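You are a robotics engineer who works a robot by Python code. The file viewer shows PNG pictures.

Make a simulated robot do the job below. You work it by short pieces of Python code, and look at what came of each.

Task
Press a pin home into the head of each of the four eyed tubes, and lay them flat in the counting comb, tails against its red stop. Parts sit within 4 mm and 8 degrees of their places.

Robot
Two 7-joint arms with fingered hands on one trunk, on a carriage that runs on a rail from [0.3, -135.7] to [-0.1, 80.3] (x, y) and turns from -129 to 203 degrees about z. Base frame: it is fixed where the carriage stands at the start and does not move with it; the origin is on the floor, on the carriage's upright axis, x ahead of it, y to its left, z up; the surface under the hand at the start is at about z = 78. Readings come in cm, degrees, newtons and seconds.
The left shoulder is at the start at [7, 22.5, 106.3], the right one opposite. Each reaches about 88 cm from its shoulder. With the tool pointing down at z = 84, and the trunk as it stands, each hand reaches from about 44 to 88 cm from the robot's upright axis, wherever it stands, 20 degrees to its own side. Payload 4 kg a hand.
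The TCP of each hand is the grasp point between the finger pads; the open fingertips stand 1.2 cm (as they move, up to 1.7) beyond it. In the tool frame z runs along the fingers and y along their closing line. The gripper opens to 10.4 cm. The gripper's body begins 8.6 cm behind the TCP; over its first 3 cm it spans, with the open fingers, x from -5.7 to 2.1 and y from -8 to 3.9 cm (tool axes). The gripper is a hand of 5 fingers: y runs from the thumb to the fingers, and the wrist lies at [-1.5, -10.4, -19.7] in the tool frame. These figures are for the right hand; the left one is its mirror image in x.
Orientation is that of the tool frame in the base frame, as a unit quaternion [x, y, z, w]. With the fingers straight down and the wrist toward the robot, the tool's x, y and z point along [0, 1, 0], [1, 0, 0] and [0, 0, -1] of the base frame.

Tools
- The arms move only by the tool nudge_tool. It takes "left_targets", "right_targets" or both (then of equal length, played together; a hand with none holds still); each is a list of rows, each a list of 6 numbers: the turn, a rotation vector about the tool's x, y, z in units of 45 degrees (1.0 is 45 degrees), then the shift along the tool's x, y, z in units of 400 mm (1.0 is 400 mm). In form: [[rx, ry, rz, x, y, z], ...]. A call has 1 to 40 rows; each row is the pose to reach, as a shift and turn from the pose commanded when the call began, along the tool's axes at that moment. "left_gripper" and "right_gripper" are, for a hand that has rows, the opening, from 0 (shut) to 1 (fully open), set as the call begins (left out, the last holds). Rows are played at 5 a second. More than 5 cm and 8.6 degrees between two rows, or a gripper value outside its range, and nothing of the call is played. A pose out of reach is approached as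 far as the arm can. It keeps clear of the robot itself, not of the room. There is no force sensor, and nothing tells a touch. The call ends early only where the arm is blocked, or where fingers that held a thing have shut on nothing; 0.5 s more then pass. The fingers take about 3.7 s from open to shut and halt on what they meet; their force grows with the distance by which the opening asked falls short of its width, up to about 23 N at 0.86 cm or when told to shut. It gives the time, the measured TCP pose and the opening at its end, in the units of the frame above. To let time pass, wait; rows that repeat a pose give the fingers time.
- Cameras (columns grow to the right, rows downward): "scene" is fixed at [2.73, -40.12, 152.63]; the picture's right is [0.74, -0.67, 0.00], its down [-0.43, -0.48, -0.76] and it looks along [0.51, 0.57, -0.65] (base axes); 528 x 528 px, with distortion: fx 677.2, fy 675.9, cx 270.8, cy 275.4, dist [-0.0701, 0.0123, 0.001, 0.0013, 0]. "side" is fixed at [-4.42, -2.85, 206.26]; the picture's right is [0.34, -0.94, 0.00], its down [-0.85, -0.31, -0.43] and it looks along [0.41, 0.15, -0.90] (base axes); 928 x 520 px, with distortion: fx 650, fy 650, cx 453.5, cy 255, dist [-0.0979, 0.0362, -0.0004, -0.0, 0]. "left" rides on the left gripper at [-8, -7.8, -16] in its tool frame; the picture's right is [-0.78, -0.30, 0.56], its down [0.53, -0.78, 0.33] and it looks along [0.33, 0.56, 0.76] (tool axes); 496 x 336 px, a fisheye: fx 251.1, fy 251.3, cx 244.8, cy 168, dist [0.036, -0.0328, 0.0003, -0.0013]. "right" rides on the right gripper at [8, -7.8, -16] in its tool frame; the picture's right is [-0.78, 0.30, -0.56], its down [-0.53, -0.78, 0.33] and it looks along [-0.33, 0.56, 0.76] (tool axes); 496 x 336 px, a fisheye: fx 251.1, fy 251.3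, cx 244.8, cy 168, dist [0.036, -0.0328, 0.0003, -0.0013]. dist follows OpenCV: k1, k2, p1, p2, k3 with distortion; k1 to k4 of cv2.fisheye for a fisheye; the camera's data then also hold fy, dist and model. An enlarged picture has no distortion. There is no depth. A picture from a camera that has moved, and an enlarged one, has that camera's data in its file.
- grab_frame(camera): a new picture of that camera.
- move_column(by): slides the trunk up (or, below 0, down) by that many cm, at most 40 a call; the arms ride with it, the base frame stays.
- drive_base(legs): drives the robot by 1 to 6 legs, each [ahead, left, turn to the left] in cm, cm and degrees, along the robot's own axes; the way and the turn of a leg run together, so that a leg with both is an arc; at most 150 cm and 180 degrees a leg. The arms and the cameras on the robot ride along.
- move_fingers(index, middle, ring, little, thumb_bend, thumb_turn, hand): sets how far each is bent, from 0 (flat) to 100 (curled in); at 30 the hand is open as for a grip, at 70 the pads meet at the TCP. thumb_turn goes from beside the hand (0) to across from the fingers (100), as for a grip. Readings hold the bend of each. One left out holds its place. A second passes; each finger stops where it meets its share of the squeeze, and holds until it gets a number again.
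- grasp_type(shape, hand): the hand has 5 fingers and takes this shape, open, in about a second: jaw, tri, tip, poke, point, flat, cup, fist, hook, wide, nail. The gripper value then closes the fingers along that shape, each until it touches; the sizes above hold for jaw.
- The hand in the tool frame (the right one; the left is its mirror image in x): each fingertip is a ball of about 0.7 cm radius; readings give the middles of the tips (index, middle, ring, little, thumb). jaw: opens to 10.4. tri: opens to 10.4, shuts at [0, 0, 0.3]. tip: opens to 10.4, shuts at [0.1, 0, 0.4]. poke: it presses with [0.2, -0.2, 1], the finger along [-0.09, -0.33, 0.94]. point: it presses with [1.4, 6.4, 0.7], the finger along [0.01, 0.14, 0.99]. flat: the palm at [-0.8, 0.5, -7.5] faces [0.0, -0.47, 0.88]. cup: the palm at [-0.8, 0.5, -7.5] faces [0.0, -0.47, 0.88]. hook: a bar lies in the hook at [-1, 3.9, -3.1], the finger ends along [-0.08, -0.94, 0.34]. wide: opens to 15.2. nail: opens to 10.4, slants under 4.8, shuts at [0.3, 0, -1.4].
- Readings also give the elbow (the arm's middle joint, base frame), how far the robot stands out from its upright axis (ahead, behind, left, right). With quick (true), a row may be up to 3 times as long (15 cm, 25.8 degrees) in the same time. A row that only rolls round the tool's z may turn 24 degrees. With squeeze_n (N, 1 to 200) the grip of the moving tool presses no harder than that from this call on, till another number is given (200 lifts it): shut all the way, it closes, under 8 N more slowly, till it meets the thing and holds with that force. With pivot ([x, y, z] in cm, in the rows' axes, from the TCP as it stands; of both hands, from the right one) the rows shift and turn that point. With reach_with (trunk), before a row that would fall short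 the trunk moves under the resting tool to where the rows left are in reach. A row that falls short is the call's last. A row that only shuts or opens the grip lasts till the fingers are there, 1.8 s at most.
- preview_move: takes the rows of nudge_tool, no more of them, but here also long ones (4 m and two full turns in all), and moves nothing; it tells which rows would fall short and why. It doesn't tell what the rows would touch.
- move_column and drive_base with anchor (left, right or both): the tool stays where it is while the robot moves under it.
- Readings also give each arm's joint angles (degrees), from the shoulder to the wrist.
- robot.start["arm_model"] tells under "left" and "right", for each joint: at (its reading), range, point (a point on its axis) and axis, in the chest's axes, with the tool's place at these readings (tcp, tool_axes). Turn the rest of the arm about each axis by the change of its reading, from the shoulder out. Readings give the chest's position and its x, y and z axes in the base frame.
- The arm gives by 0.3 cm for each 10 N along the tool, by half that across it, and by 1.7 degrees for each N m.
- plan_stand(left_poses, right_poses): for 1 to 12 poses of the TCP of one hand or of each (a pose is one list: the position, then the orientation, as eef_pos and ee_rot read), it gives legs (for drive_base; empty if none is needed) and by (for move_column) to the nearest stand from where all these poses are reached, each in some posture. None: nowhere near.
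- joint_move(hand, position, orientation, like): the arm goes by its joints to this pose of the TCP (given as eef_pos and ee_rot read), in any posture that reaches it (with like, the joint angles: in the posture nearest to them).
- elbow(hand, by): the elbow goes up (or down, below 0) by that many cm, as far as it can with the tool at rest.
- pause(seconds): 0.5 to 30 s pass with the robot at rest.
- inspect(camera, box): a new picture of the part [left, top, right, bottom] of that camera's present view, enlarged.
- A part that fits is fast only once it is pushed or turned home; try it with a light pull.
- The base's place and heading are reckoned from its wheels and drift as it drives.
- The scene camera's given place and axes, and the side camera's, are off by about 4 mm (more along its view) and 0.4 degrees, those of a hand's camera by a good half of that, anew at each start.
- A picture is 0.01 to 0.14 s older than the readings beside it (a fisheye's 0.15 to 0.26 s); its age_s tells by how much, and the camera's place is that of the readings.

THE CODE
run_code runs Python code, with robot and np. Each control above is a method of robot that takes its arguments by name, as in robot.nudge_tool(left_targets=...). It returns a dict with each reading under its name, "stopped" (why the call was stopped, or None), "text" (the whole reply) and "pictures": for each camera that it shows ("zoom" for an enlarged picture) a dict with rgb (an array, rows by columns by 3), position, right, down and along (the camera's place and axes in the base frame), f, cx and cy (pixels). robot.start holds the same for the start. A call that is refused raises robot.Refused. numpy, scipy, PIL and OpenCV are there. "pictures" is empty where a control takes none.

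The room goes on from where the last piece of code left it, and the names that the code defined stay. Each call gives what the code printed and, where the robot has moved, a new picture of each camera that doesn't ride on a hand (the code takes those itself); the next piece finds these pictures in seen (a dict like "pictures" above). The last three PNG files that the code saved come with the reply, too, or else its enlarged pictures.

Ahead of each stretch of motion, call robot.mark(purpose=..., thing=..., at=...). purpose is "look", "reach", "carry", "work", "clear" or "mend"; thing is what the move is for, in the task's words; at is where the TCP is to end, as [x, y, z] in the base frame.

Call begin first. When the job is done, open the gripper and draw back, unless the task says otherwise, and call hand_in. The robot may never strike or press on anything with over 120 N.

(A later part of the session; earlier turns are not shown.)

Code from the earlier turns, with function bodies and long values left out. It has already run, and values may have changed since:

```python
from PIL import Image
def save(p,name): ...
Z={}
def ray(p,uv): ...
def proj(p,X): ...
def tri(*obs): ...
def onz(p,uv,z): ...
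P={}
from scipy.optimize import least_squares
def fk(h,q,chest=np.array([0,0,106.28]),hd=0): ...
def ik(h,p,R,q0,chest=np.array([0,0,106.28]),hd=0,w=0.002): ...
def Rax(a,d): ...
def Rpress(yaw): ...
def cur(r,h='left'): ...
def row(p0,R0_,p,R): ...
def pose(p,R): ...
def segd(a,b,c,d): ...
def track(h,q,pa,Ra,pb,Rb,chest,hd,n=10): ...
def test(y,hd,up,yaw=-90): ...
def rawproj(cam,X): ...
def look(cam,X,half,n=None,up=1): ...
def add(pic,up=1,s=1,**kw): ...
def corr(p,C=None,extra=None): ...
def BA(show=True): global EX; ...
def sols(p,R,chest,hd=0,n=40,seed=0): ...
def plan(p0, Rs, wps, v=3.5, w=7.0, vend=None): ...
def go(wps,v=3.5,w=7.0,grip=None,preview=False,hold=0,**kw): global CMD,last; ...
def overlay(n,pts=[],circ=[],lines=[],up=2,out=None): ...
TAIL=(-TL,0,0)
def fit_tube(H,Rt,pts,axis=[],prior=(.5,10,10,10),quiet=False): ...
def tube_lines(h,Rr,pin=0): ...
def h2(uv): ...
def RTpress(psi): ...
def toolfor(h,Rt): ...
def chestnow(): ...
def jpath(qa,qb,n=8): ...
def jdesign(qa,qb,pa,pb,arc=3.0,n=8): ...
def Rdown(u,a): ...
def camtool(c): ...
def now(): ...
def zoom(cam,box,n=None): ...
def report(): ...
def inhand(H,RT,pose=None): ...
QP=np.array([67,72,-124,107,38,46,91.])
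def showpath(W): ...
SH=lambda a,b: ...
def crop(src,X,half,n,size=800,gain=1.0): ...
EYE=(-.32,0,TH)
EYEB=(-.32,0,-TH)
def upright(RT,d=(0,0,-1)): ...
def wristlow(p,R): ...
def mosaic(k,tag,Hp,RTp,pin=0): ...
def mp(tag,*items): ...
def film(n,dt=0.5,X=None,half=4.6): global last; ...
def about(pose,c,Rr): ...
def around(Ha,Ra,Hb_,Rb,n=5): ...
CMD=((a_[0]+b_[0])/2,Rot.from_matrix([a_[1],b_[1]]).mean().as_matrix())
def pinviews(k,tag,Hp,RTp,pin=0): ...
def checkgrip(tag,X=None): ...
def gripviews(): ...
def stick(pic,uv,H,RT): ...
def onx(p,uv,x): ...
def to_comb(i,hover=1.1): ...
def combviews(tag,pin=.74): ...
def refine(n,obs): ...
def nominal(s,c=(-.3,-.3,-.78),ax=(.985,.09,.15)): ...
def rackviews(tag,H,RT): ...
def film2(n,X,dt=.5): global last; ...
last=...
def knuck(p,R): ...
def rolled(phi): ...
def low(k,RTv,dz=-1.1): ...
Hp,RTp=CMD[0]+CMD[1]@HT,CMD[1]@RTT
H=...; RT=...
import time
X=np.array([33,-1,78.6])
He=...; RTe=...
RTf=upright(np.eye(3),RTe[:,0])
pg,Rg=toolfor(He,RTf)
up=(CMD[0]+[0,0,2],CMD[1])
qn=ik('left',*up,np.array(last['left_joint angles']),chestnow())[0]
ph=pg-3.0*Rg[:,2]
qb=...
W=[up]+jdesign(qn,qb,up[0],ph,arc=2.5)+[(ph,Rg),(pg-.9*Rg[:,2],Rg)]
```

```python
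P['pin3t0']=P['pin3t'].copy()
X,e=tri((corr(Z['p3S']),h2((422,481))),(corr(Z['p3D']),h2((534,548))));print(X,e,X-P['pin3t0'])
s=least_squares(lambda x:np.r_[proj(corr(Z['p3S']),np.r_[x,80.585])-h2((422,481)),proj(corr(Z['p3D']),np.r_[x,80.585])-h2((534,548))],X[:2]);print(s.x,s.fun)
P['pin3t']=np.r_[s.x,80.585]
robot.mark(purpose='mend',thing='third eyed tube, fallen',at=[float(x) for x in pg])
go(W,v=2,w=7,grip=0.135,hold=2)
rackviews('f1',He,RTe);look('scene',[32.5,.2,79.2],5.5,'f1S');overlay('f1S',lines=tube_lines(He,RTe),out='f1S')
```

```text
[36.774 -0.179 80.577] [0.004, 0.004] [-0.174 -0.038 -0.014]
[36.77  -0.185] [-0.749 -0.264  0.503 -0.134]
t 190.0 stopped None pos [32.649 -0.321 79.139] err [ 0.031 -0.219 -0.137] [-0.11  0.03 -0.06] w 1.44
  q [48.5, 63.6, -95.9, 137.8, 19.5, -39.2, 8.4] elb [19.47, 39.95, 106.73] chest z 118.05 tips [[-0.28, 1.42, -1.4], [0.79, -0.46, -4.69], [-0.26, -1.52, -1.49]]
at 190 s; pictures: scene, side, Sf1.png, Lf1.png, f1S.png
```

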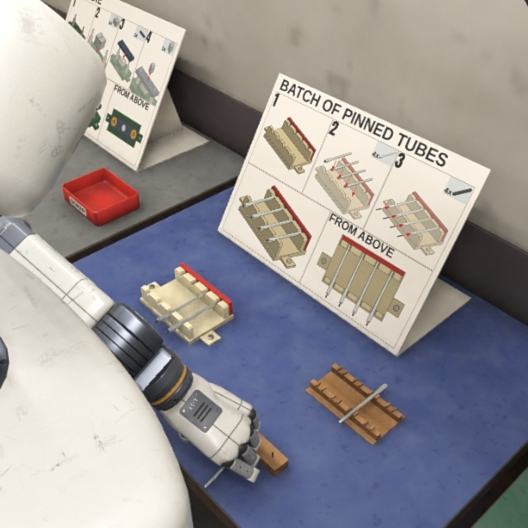

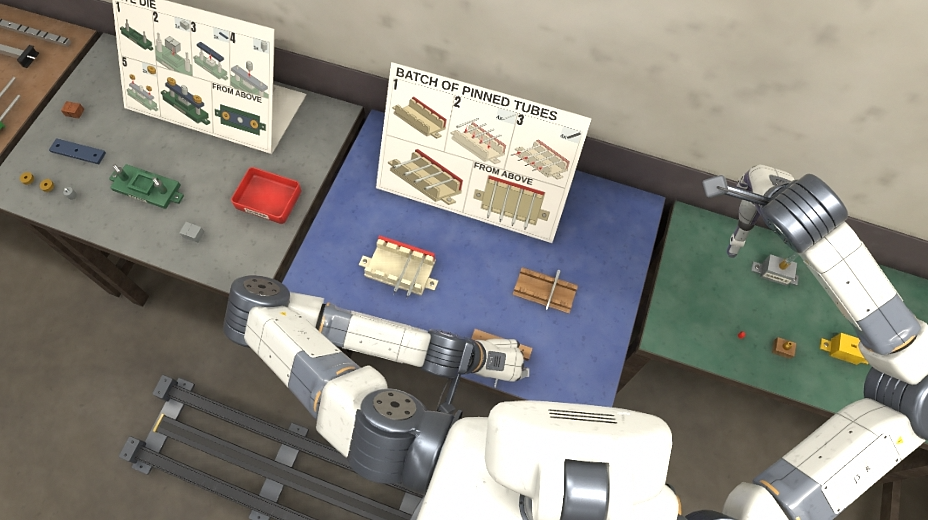

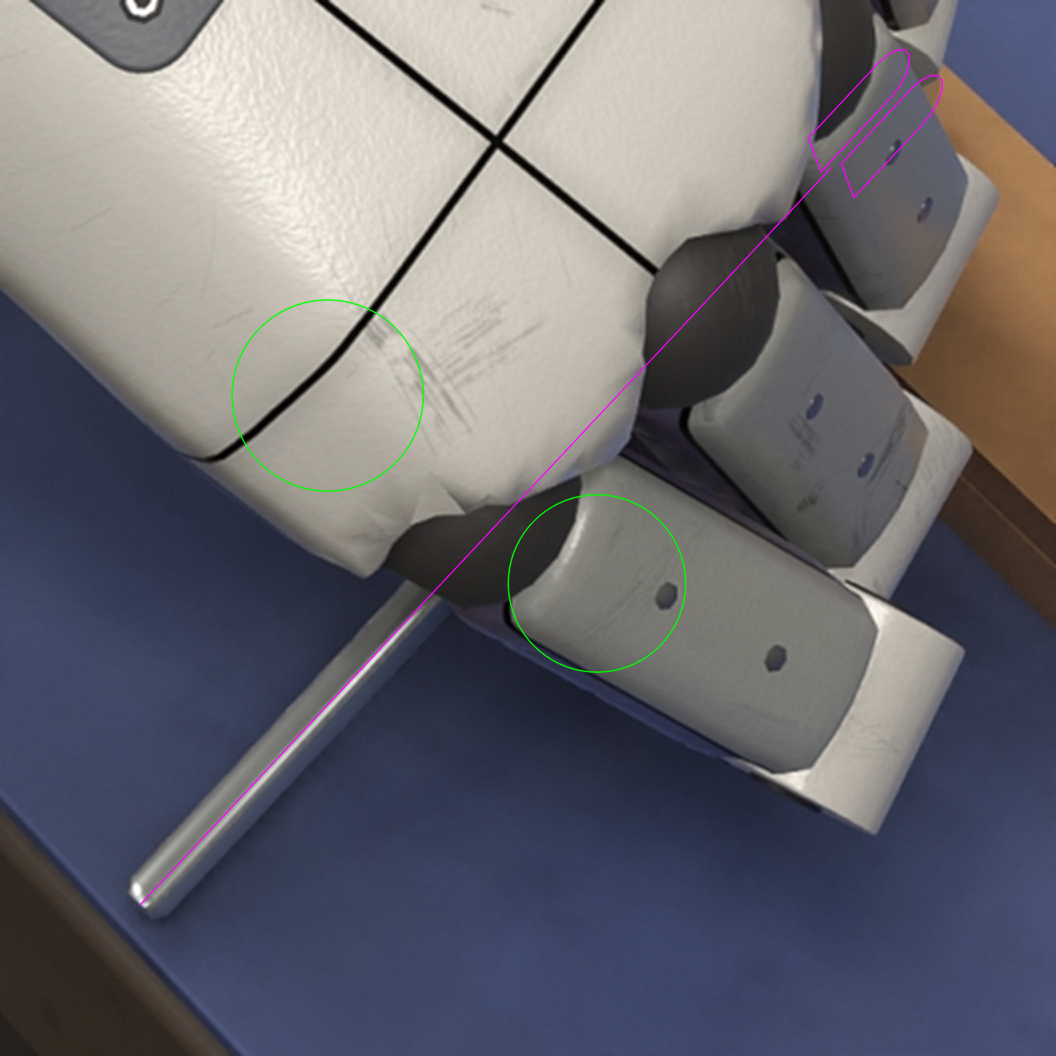

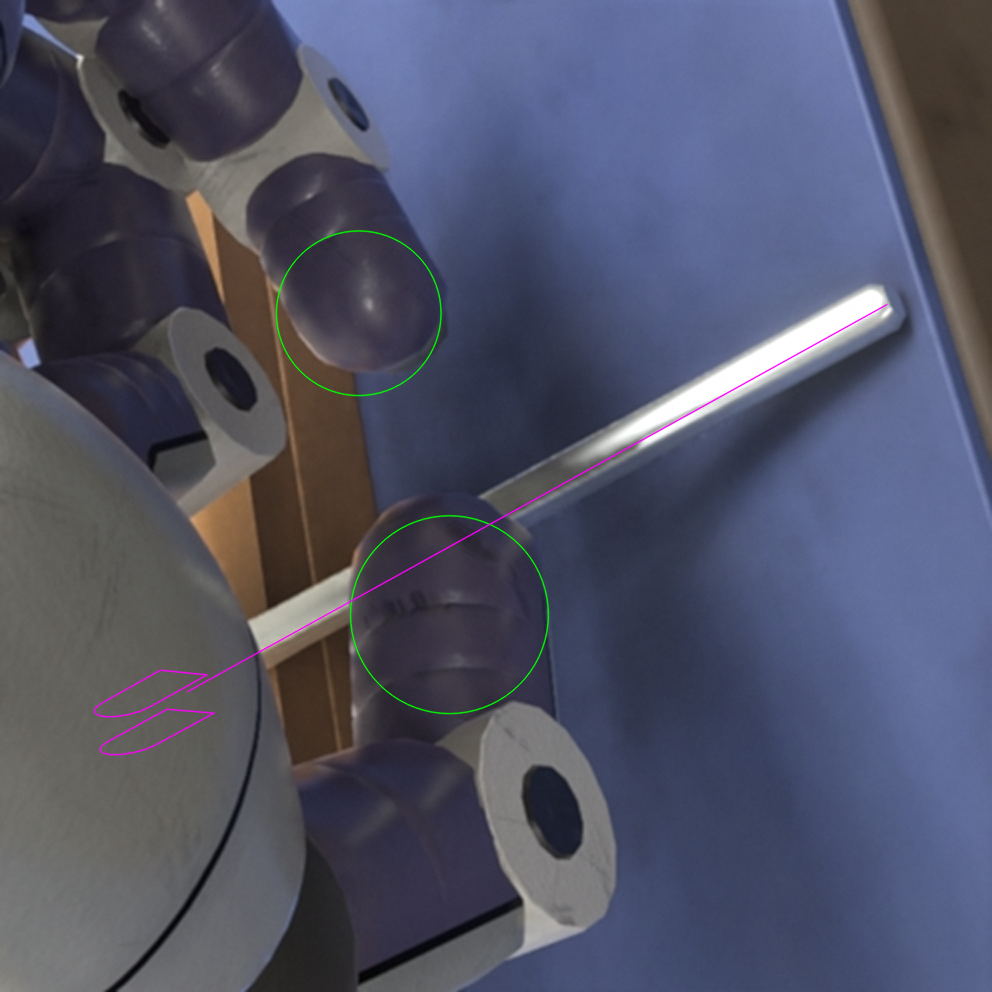

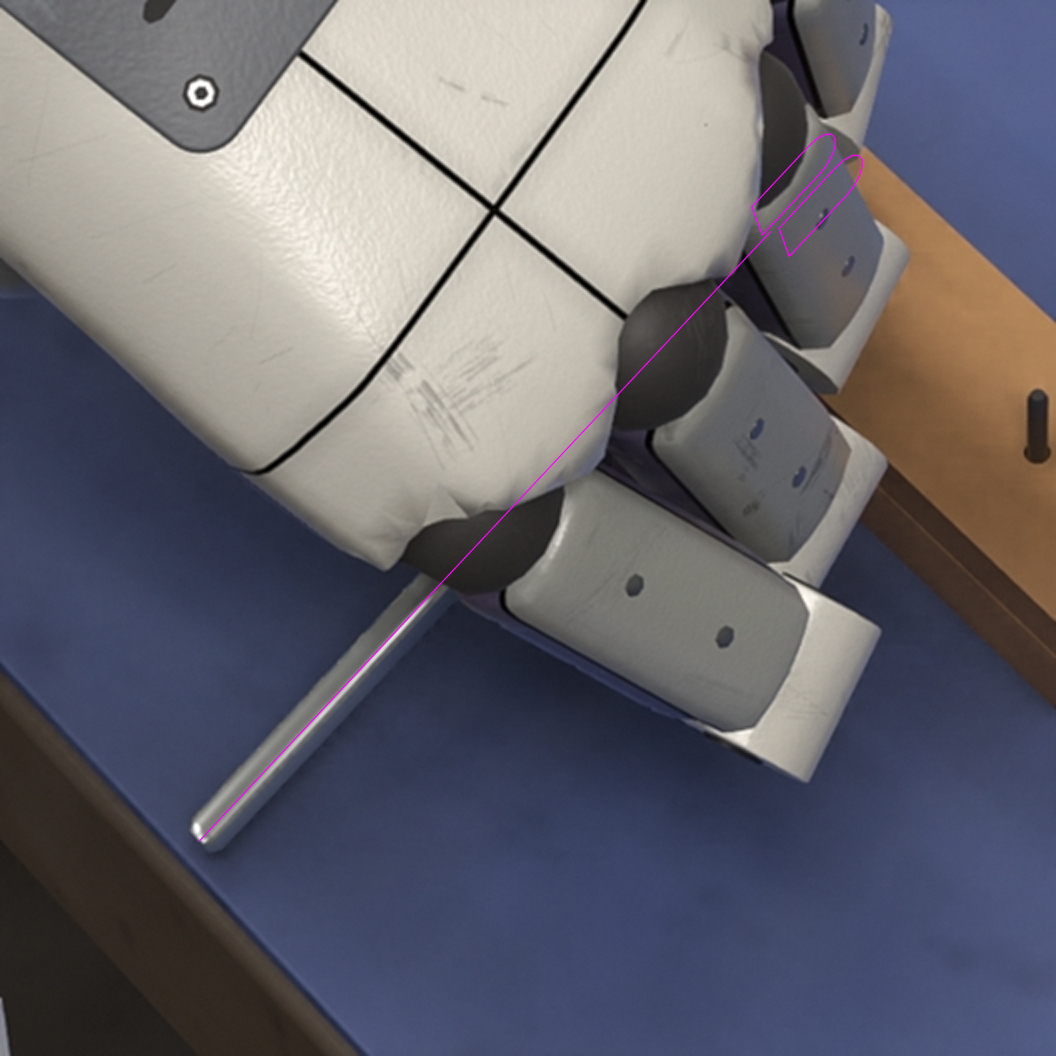

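```python
go([(pg+[0,.11,.04],Rg)],v=.4)
go([CMD],grip=0.0,squeeze_n=5)
rackviews('f2',He,RTe)
```

```text
t 191.2 stopped None pos [32.995 -0.078 78.494] err [ 0.079 -0.113  0.027] [-0.09 -0.09  0.06] w 1.44
  q [47.8, 63.4, -95.9, 136.5, 18.9, -38.1, 8.3] elb [19.6, 39.95, 106.52] chest z 118.05 tips [[-0.28, 1.42, -1.4], [0.79, -0.46, -4.69], [-0.26, -1.52, -1.49]]
t 192.8 stopped None pos [33.044 -0.063 78.495] err [ 0.128 -0.098  0.028] [-0.11 -0.09  0.05] w 0.03
  q [47.8, 63.4, -96.0, 136.4, 19.0, -38.0, 8.2] elb [19.66, 39.93, 106.26] chest z 118.05 tips [[-0.38, 0.5, -1.4], [0.72, -0.26, -5.22], [-0.2, -0.97, -1.59]]
at 193 s; pictures: scene, side, Sf2.png, Lf2.png
```

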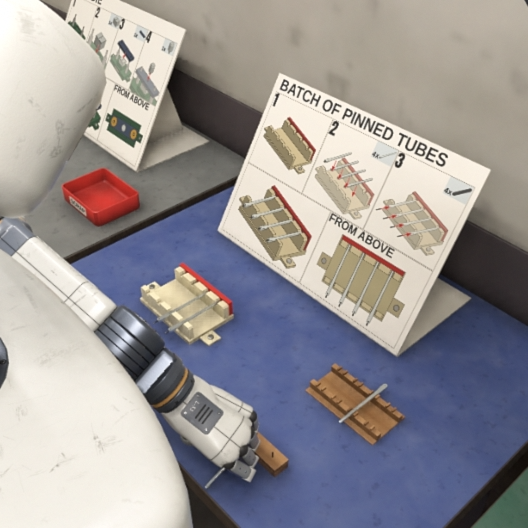

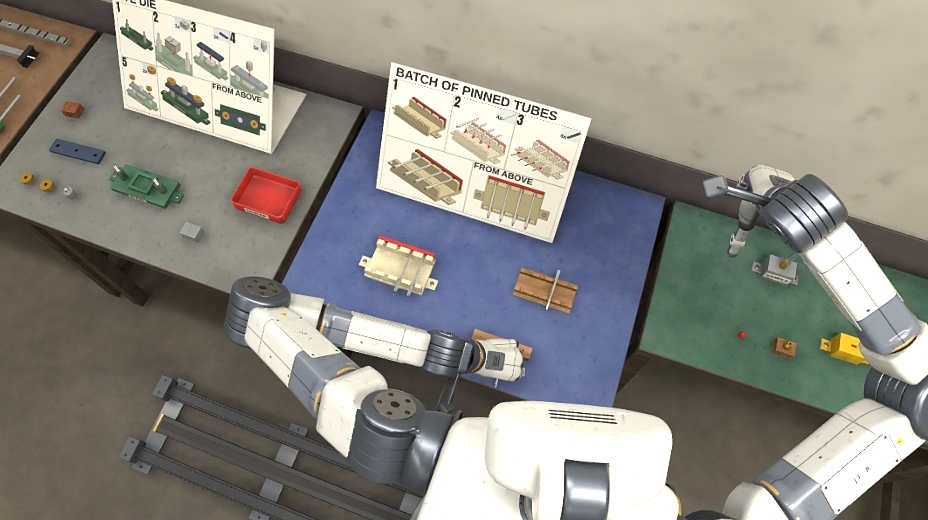

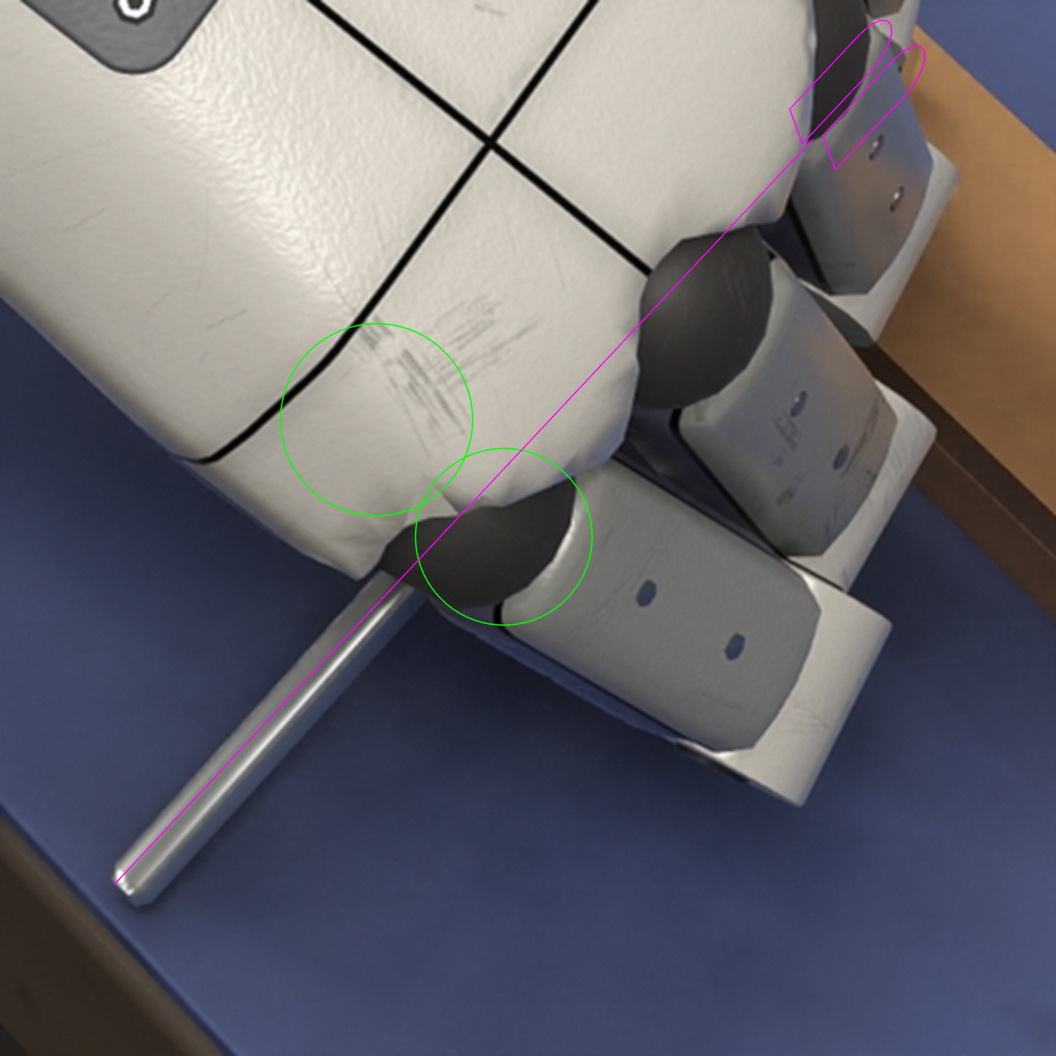

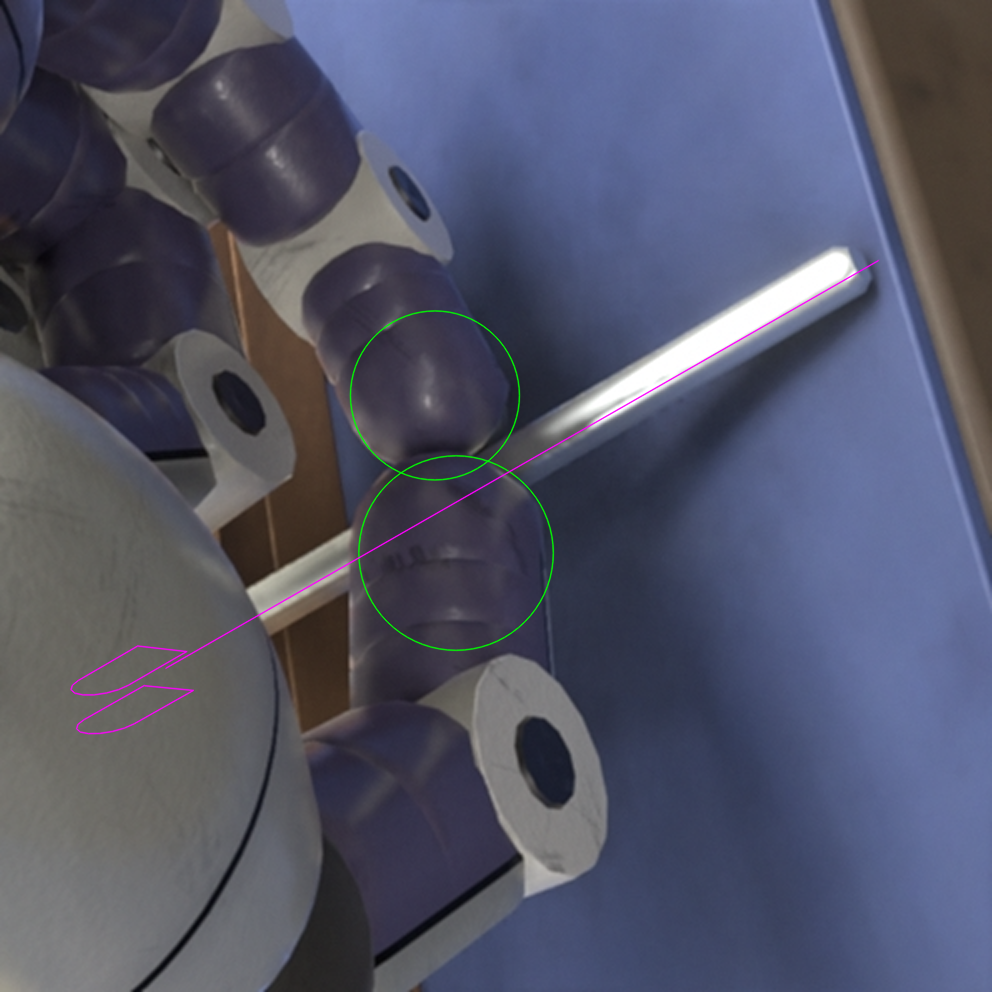

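```python
PSI=-106
HT,RTT=nominal(5.5,c=(-.3,-.3,-.7),ax=(.99,.10,.08))
RTv=upright(RTpress(PSI),(.04,.01,-1))
pp,Rp=toolfor(P['pin3t']+[0,0,1.4],RTv)
up=(CMD[0]+[0.1,0.15,1.8],CMD[1]); qn=ik('left',*up,np.array(last['left_joint angles']),chestnow())[0]
qb,e=ik('left',pp,Rp,QP,chestnow());print(qb,e)
W=[(CMD[0]+[0,.05,.6],CMD[1]),up]+jdesign(qn,qb,up[0],pp,arc=2.5)+[(pp,Rp),(pp-[0,0,1.0],Rp)]
showpath(W)
robot.mark(purpose='carry',thing='third eyed tube',at=[float(x) for x in W[-1][0]])
go(W,w=7.5,v=1.3,hold=1)
RTT=RTT@Rax('x',-90)
Hp,RTp=CMD[0]+CMD[1]@HT,CMD[1]@RTT
pinviews(3,'p3c',Hp,RTp)
```

```text
[  66.984   65.633 -122.936  111.997   44.874   36.248   94.874] 0.00017753674235855324
[32.9  0.1 79.1] mouth [37.7  0.7 81. ] palm [35.7  0.8 88.5] cam [18.9  6.  91.3] wr [26.  10.  97.9]
[33.   0.2 80.3] mouth [37.8  0.8 82.2] palm [35.8  0.9 89.7] cam [19.   6.1 92.5] wr [26.1 10.1 99.1]
[33.5  0.  82.2] mouth [38.2  1.6 83.5] palm [36.9  2.8 91. ] cam [19.9  6.2 94.9] wr [27.  12.2 99.8]
[33.9 -0.1 83.8] mouth [38.5  2.2 84.2] palm [38.   4.6 91.5] cam [21.2  6.6 97.1] wr [27.9 14.2 99.9]
[34.4 -0.2 85.2] mouth [38.6  2.6 84.3] palm [38.8  6.2 91.2] cam [22.9  7.4 98.9] wr [28.8 16.1 99.3]
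[34.8 -0.4 86.2] mouth [38.5  2.6 84.1] palm [39.3  7.5 90.1] cam [ 24.8   8.7 100.2] wr [29.6 17.8 98. ]
[35.3 -0.5 86.9] mouth [38.2  2.2 83.7] palm [39.5  8.3 88.4] cam [ 26.9  10.4 100.7] wr [30.3 19.2 96.1]
[35.7 -0.7 87.3] mouth [37.8  1.6 83.1] palm [39.5  8.4 86.4] cam [ 29.2  12.2 100.4] wr [31.  20.2 93.7]
[36.2 -0.8 87.3] mouth [37.3  0.7 82.5] palm [39.2  8.1 84.3] cam [31.6 14.  99.2] wr [31.6 20.7 91.1]
[36.6 -1.  87.1] mouth [36.8 -0.2 82. ] palm [38.7  7.4 82.1] cam [33.9 15.5 97.2] wr [32.1 20.9 88.3]
[36.6 -1.  86.1] mouth [36.8 -0.2 81. ] palm [38.7  7.4 81.1] cam [33.9 15.5 96.2] wr [32.1 20.9 87.3]
t 197.5 stopped None pos [36.71  -1.041 85.956] err [ 0.078 -0.086 -0.137] [ 0.15 -0.19  0.33] w 0.0
  q [67.1, 63.6, -125.2, 109.9, 47.7, 38.3, 91.9] elb [22.06, 40.3, 110.69] chest z 118.38 tips [[-0.41, 0.54, -1.31], [0.76, -0.34, -5.64], [-0.27, -0.88, -1.52]]
at 197 s; pictures: scene, side, Sp3c.png, Mp3c.png, Op3c.png
```

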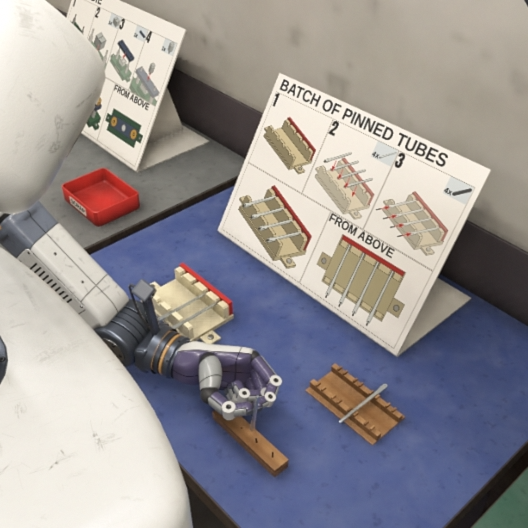

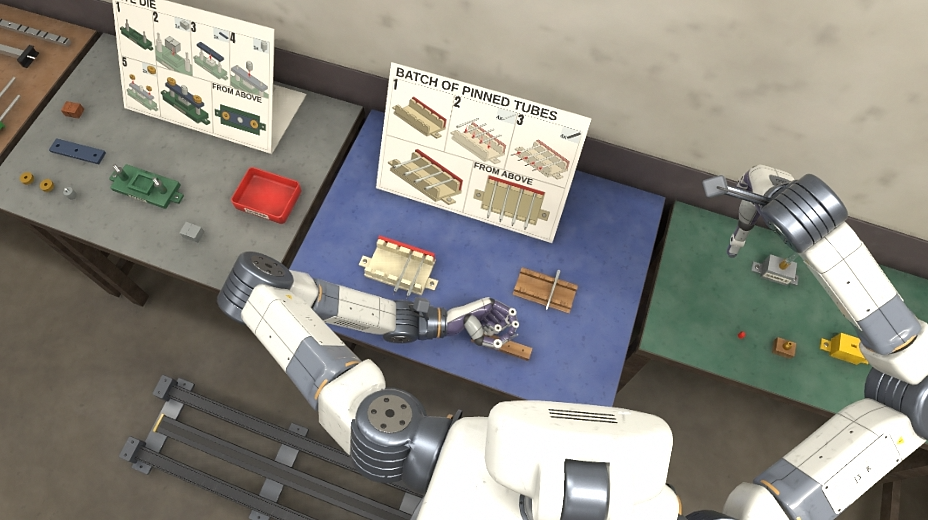

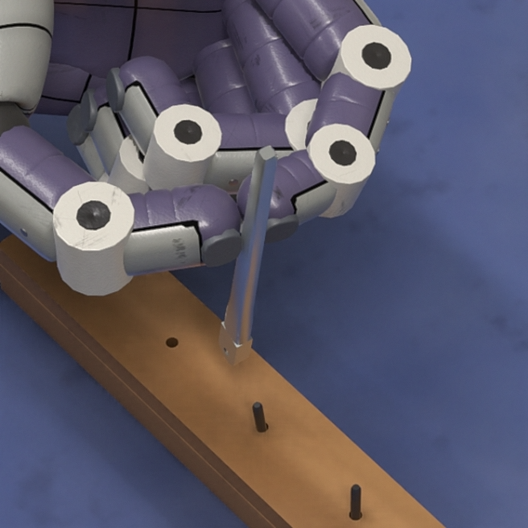

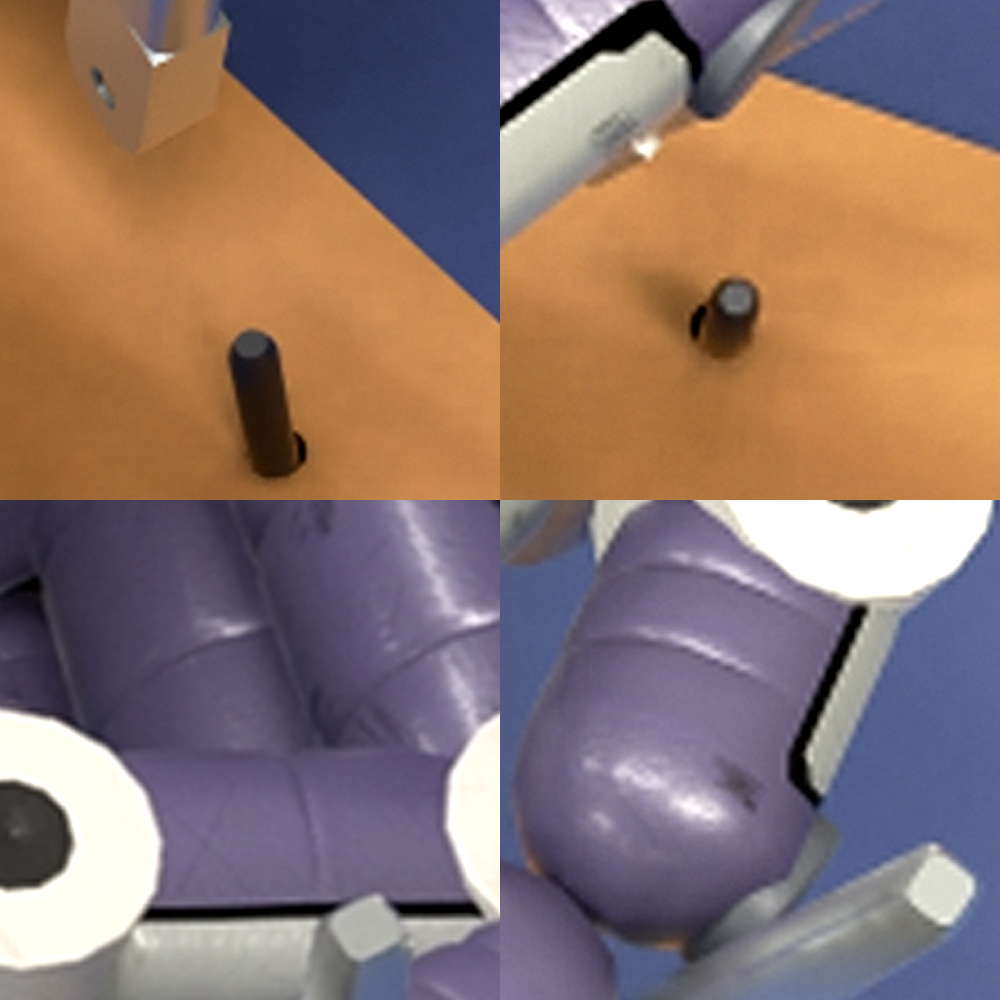

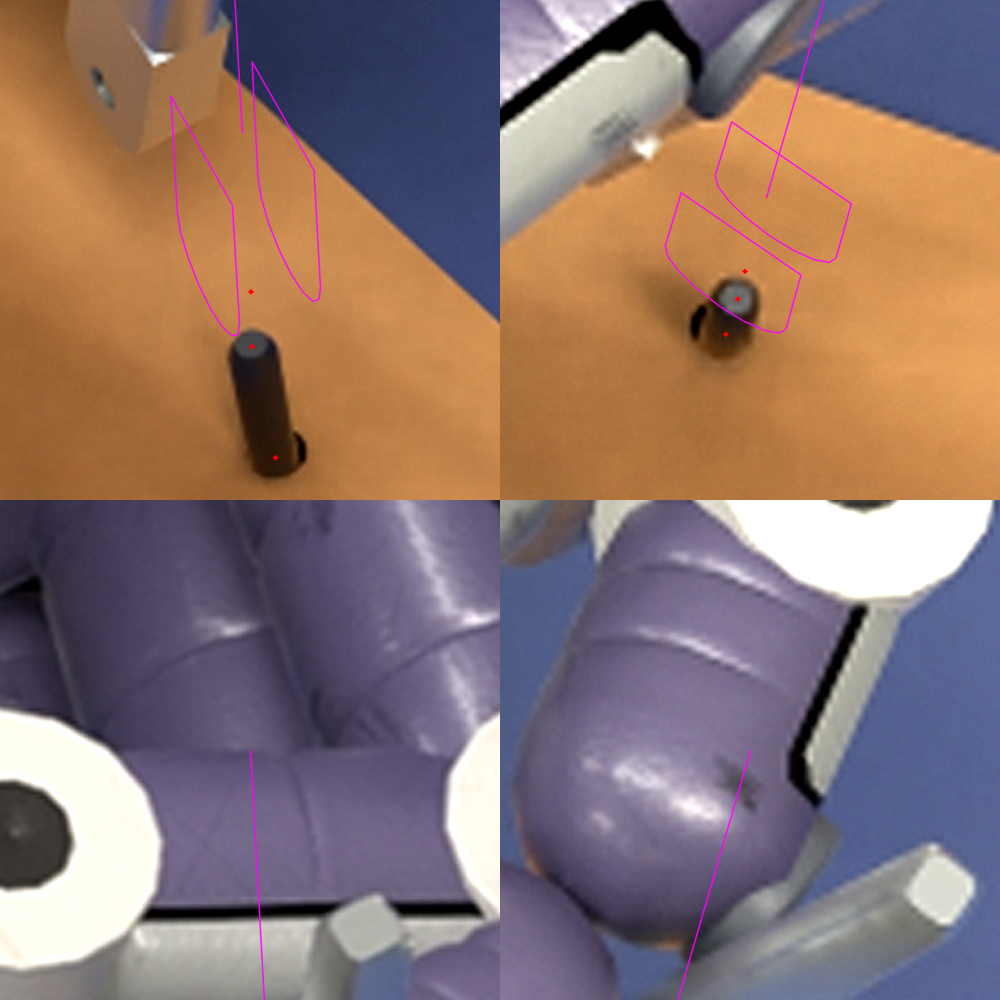

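```python
H,RT=fit_tube(Hp,RTp,mp('p3c',(SH(1,1),(153,69)),(SH(1,-1),(231,26)),(EYE,(103,88)),(SH(1,1),(652,160)),(TAIL,(365,929)),(TAIL,(940,886))),prior=(2,10,20,20))
print(H-P['pin3t']);ht0,rt0=HT,RTT;HT,RTT=inhand(H,RT)
for dp,ty in ((0,0),(0,.08),(20,0),(20,.08)): print(dp,ty);low(3,upright(Rax('z',dp)@RT,(.0,ty,-1)))
Image.fromarray(gripviews()).save('grip.png')
```

```text
res [ 0.7 -0.8  0.3 -0.6  0.7  0.4 -1.2  1.7 -1.3  0.8  1.  -1.3] sd [0.02 0.02 0.03 2.36 0.22 0.11]
mouth [37.039  0.869 81.083] axis [ 0.091  0.221 -0.971] top [-0.984  0.173 -0.053] tail [36.162 -1.262 90.423]
[0.269 1.053 0.498]
in hand: mouth [ 5.169  0.215 -1.35 ] axis [ 0.986  0.09  -0.139] top [ 0.106 -0.988  0.115] at x=0 [ 0.    -0.255 -0.622]
0 0
[38.87  6.84 78.12] [39.37  6.06 78.09] [37.2   8.44 78.56] [35.69  9.89 79.  ] [34.   13.32 78.94] [38.23  2.72 79.11] [36.82  4.02 79.9 ] 
 (array([  60.,   56., -125.,   99.,   49.,   55.,   99.]), array([32.177, 20.778, 81.516]), array([-0.936, -0.353, -0.009]), np.float64(77.6773886754822))
0 0.08
[38.85  6.93 78.68] [39.35  6.16 78.59] [37.17  8.49 79.25] [35.65  9.9  79.8 ] [33.95 13.31 80.02] [38.22  2.75 79.35] [36.8   3.97 80.24] 
 (array([  62.,   58., -125.,  103.,   49.,   48.,   98.]), array([32.1  , 20.532, 83.18 ]), array([-0.935, -0.355, -0.004]), np.float64(79.36086177620442))
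20 0
[36.35  7.13 78.12] [37.08  6.57 78.09] [34.22  8.07 78.56] [32.31  8.92 79.  ] [29.55 11.56 78.94] [37.14  3.05 79.11] [35.38  3.78 79.9 ] 
 (array([  49.,   60., -118.,  108.,   72.,   55.,   73.]), array([25.286, 17.944, 81.514]), array([-0.698, -0.567,  0.437]), np.float64(76.2172976358055))
20 0.08
[36.34  7.22 78.7 ] [37.07  6.66 78.63] [34.22  8.12 79.22] [32.31  8.92 79.73] [29.55 11.56 79.88] [37.14  3.07 79.37] [35.38  3.73 80.22] 
 (array([  50.,   61., -118.,  111.,   75.,   51.,   68.]), array([25.279, 17.72 , 82.952]), array([-0.667, -0.574,  0.475]), np.float64(77.56557035909013))
at 197 s; pictures: grip.png
```

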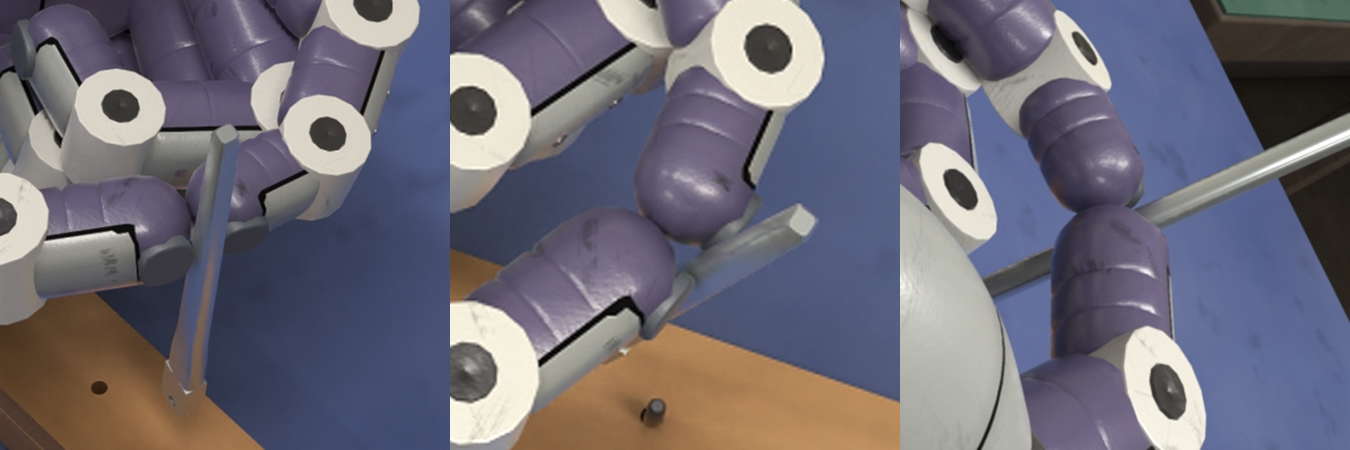

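```python
RTv=upright(RT,(.07,.11,-1))
robot.mark(purpose='work',thing='third eyed tube onto its pin',at=[float(x) for x in toolfor(P['pin3t']+[0,0,-1],RTv)[0]])
go([toolfor(P['pin3t']+[0,0,.16],RTv)],v=.5,w=3.3,hold=1)
Hp,RTp=CMD[0]+CMD[1]@HT,CMD[1]@RTT
pinviews(3,'p3d',Hp,RTp)
```

```text
t 198.8 stopped None pos [36.336 -1.491 85.887] err [-0.138 -0.065 -0.05 ] [ 0.08 -0.05  0.13] w 0.0
  q [63.4, 60.2, -124.5, 105.7, 48.1, 46.1, 94.0] elb [23.15, 39.26, 108.86] chest z 118.38 tips [[-0.41, 0.54, -1.31], [0.71, -0.17, -5.64], [-0.27, -0.88, -1.52]]
at 199 s; pictures: scene, side, Sp3d.png, Mp3d.png, Op3d.png
```

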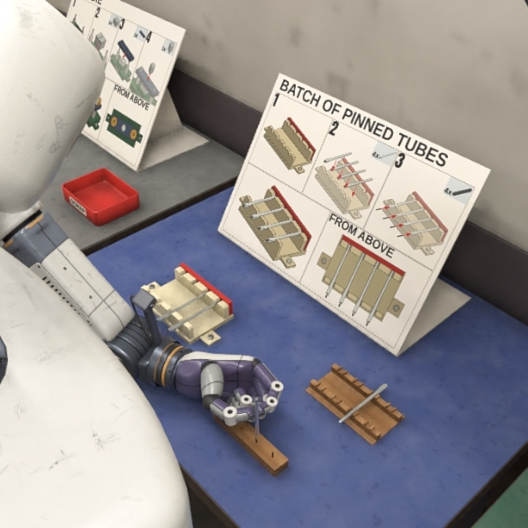

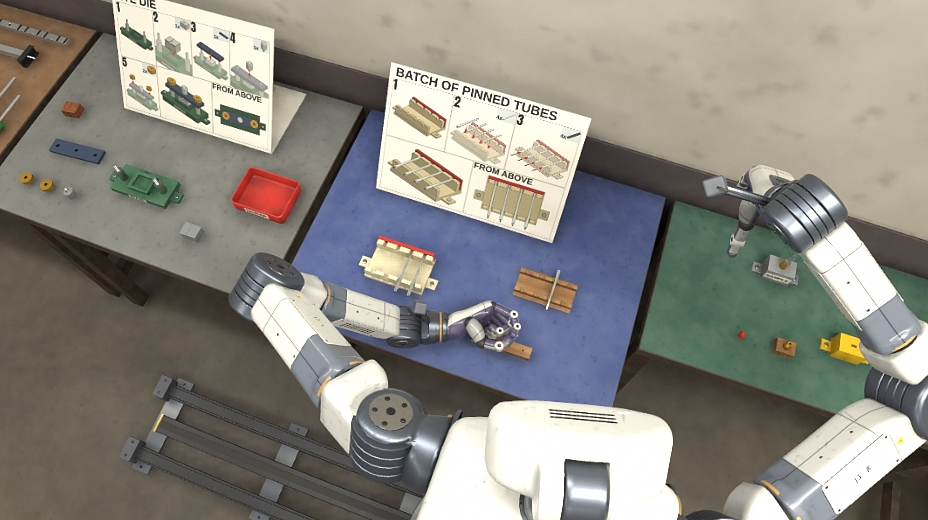

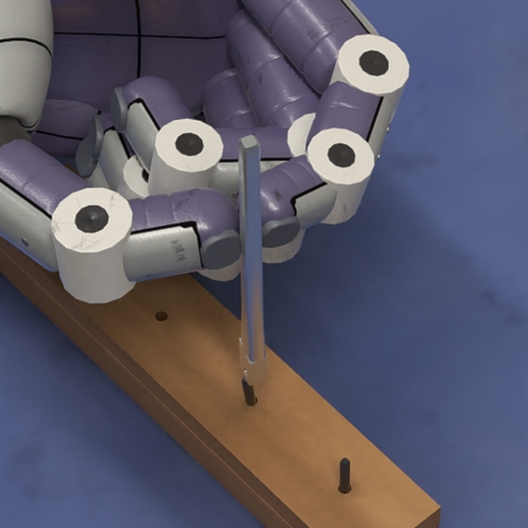

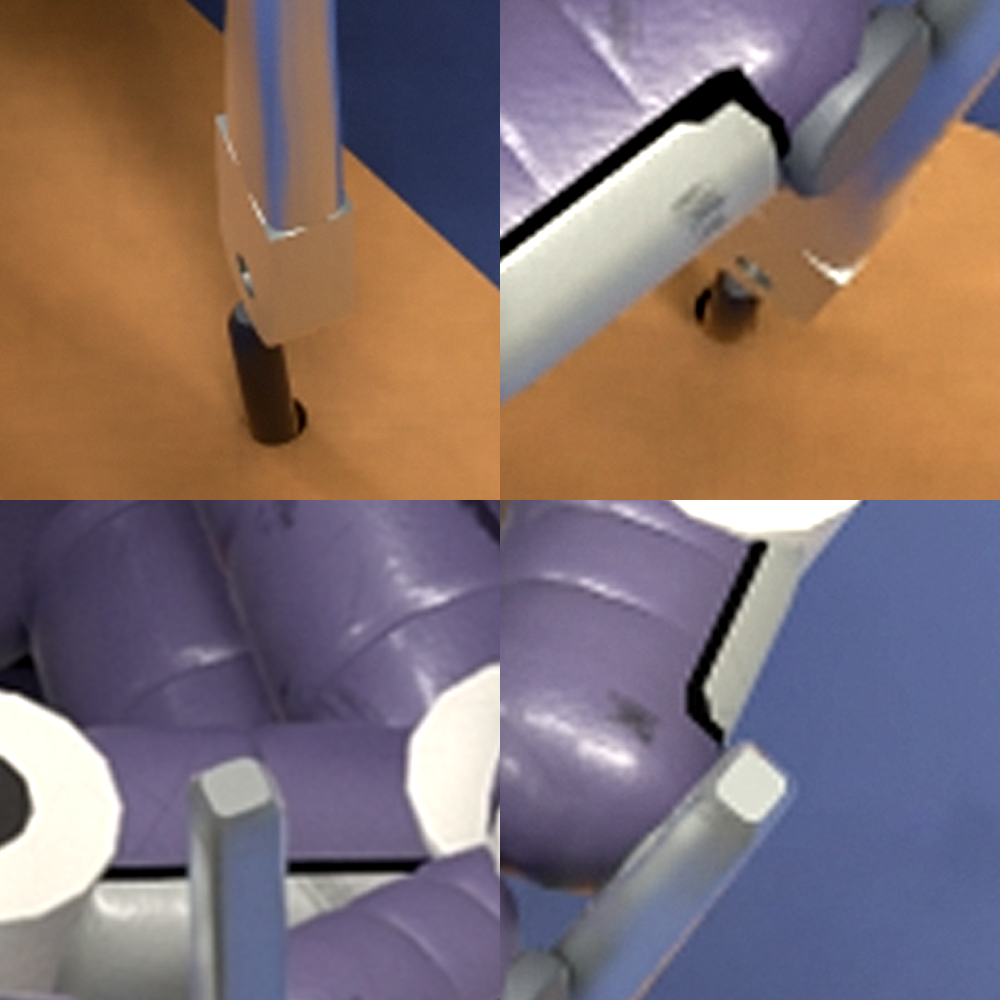

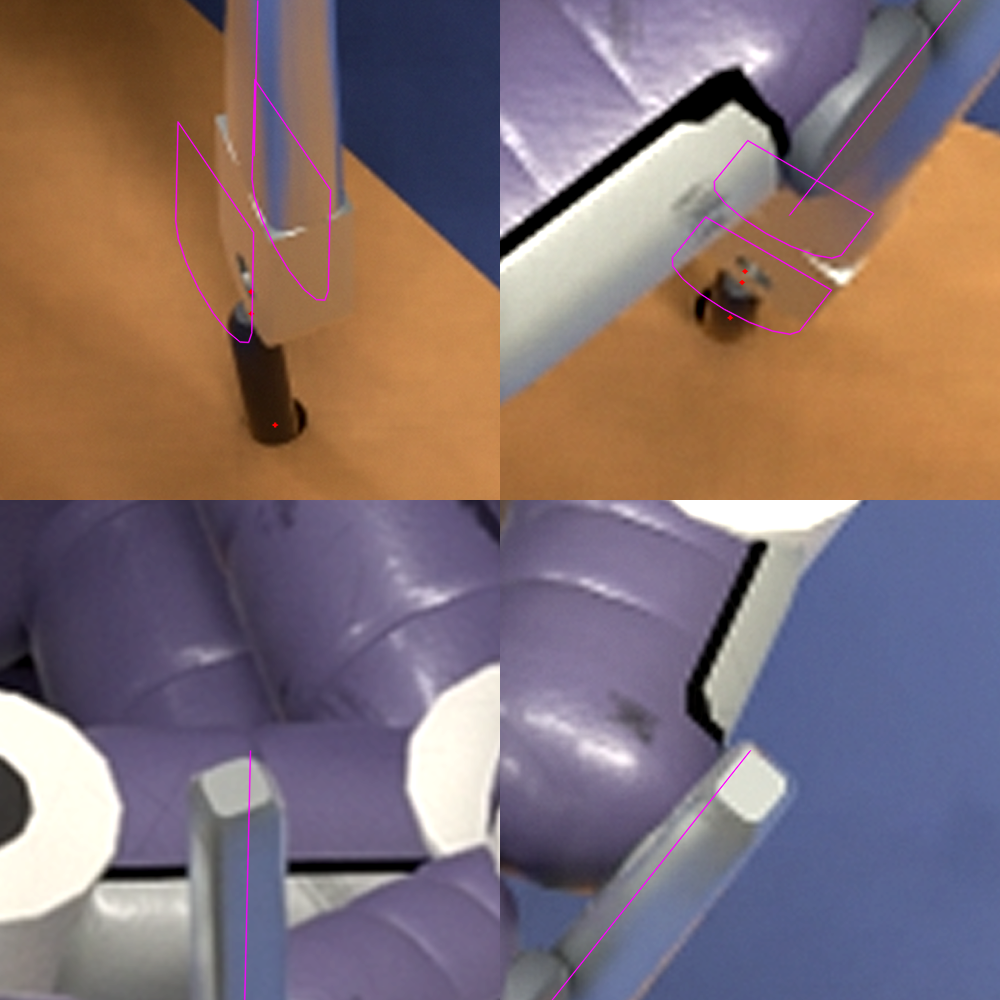

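```python
H,RT=fit_tube(Hp,RTp,mp('p3d',(SH(1,1),(271,241)),(SH(1,-1),(353,210)),(SH(-1,1),(215,118)),(EYE,(246,276)),(SH(1,1),(842,286)),(EYE,(753,272)),(TAIL,(236,787)),(TAIL,(751,785))),prior=(2,10,20,20))
d=H-P['pin3t'];print(d);_=inhand(H,RT)
```

```text
res [-0.3 -0.2  0.2 -0.3  0.3  0.4 -0.2  0.1 -0.3 -0.5  0.3  0.4  0.2 -0.1 -0.1  0.3] sd [0.01 0.01 0.02 1.55 0.1  0.1 ]
mouth [36.915 -0.266 80.662] axis [ 0.097  0.106 -0.99 ] top [-0.94   0.338 -0.056] tail [35.98  -1.285 90.182]
[ 0.145 -0.081  0.077]
in hand: mouth [ 5.244  0.381 -1.315] axis [ 0.983  0.117 -0.144] top [ 0.11  -0.992 -0.056] at x=0 [ 0.    -0.244 -0.548]
at 199 s; pictures: none, as the robot has not moved
```

```python
HT,RTT=inhand(H,RT)
go([(CMD[0]+[-.14,.075,0],CMD[1])],v=.4,hold=1)
Hp,RTp=CMD[0]+CMD[1]@HT,CMD[1]@RTT
pinviews(3,'p3e',Hp,RTp)
```

```text
in hand: mouth [ 5.244  0.381 -1.315] axis [ 0.983  0.117 -0.144] top [ 0.11  -0.992 -0.056] at x=0 [ 0.    -0.244 -0.548]
t 199.3 stopped None pos [36.286 -1.472 86.119] err [-0.048 -0.121  0.182] [ 0.17 -0.02  0.28] w 0.0
  q [63.4, 60.5, -124.6, 106.1, 48.0, 46.0, 93.8] elb [22.71, 39.13, 109.02] chest z 118.38 tips [[-0.41, 0.54, -1.31], [0.71, -0.17, -5.64], [-0.27, -0.88, -1.52]]
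at 199 s; pictures: scene, side, Sp3e.png, Mp3e.png, Op3e.png
```

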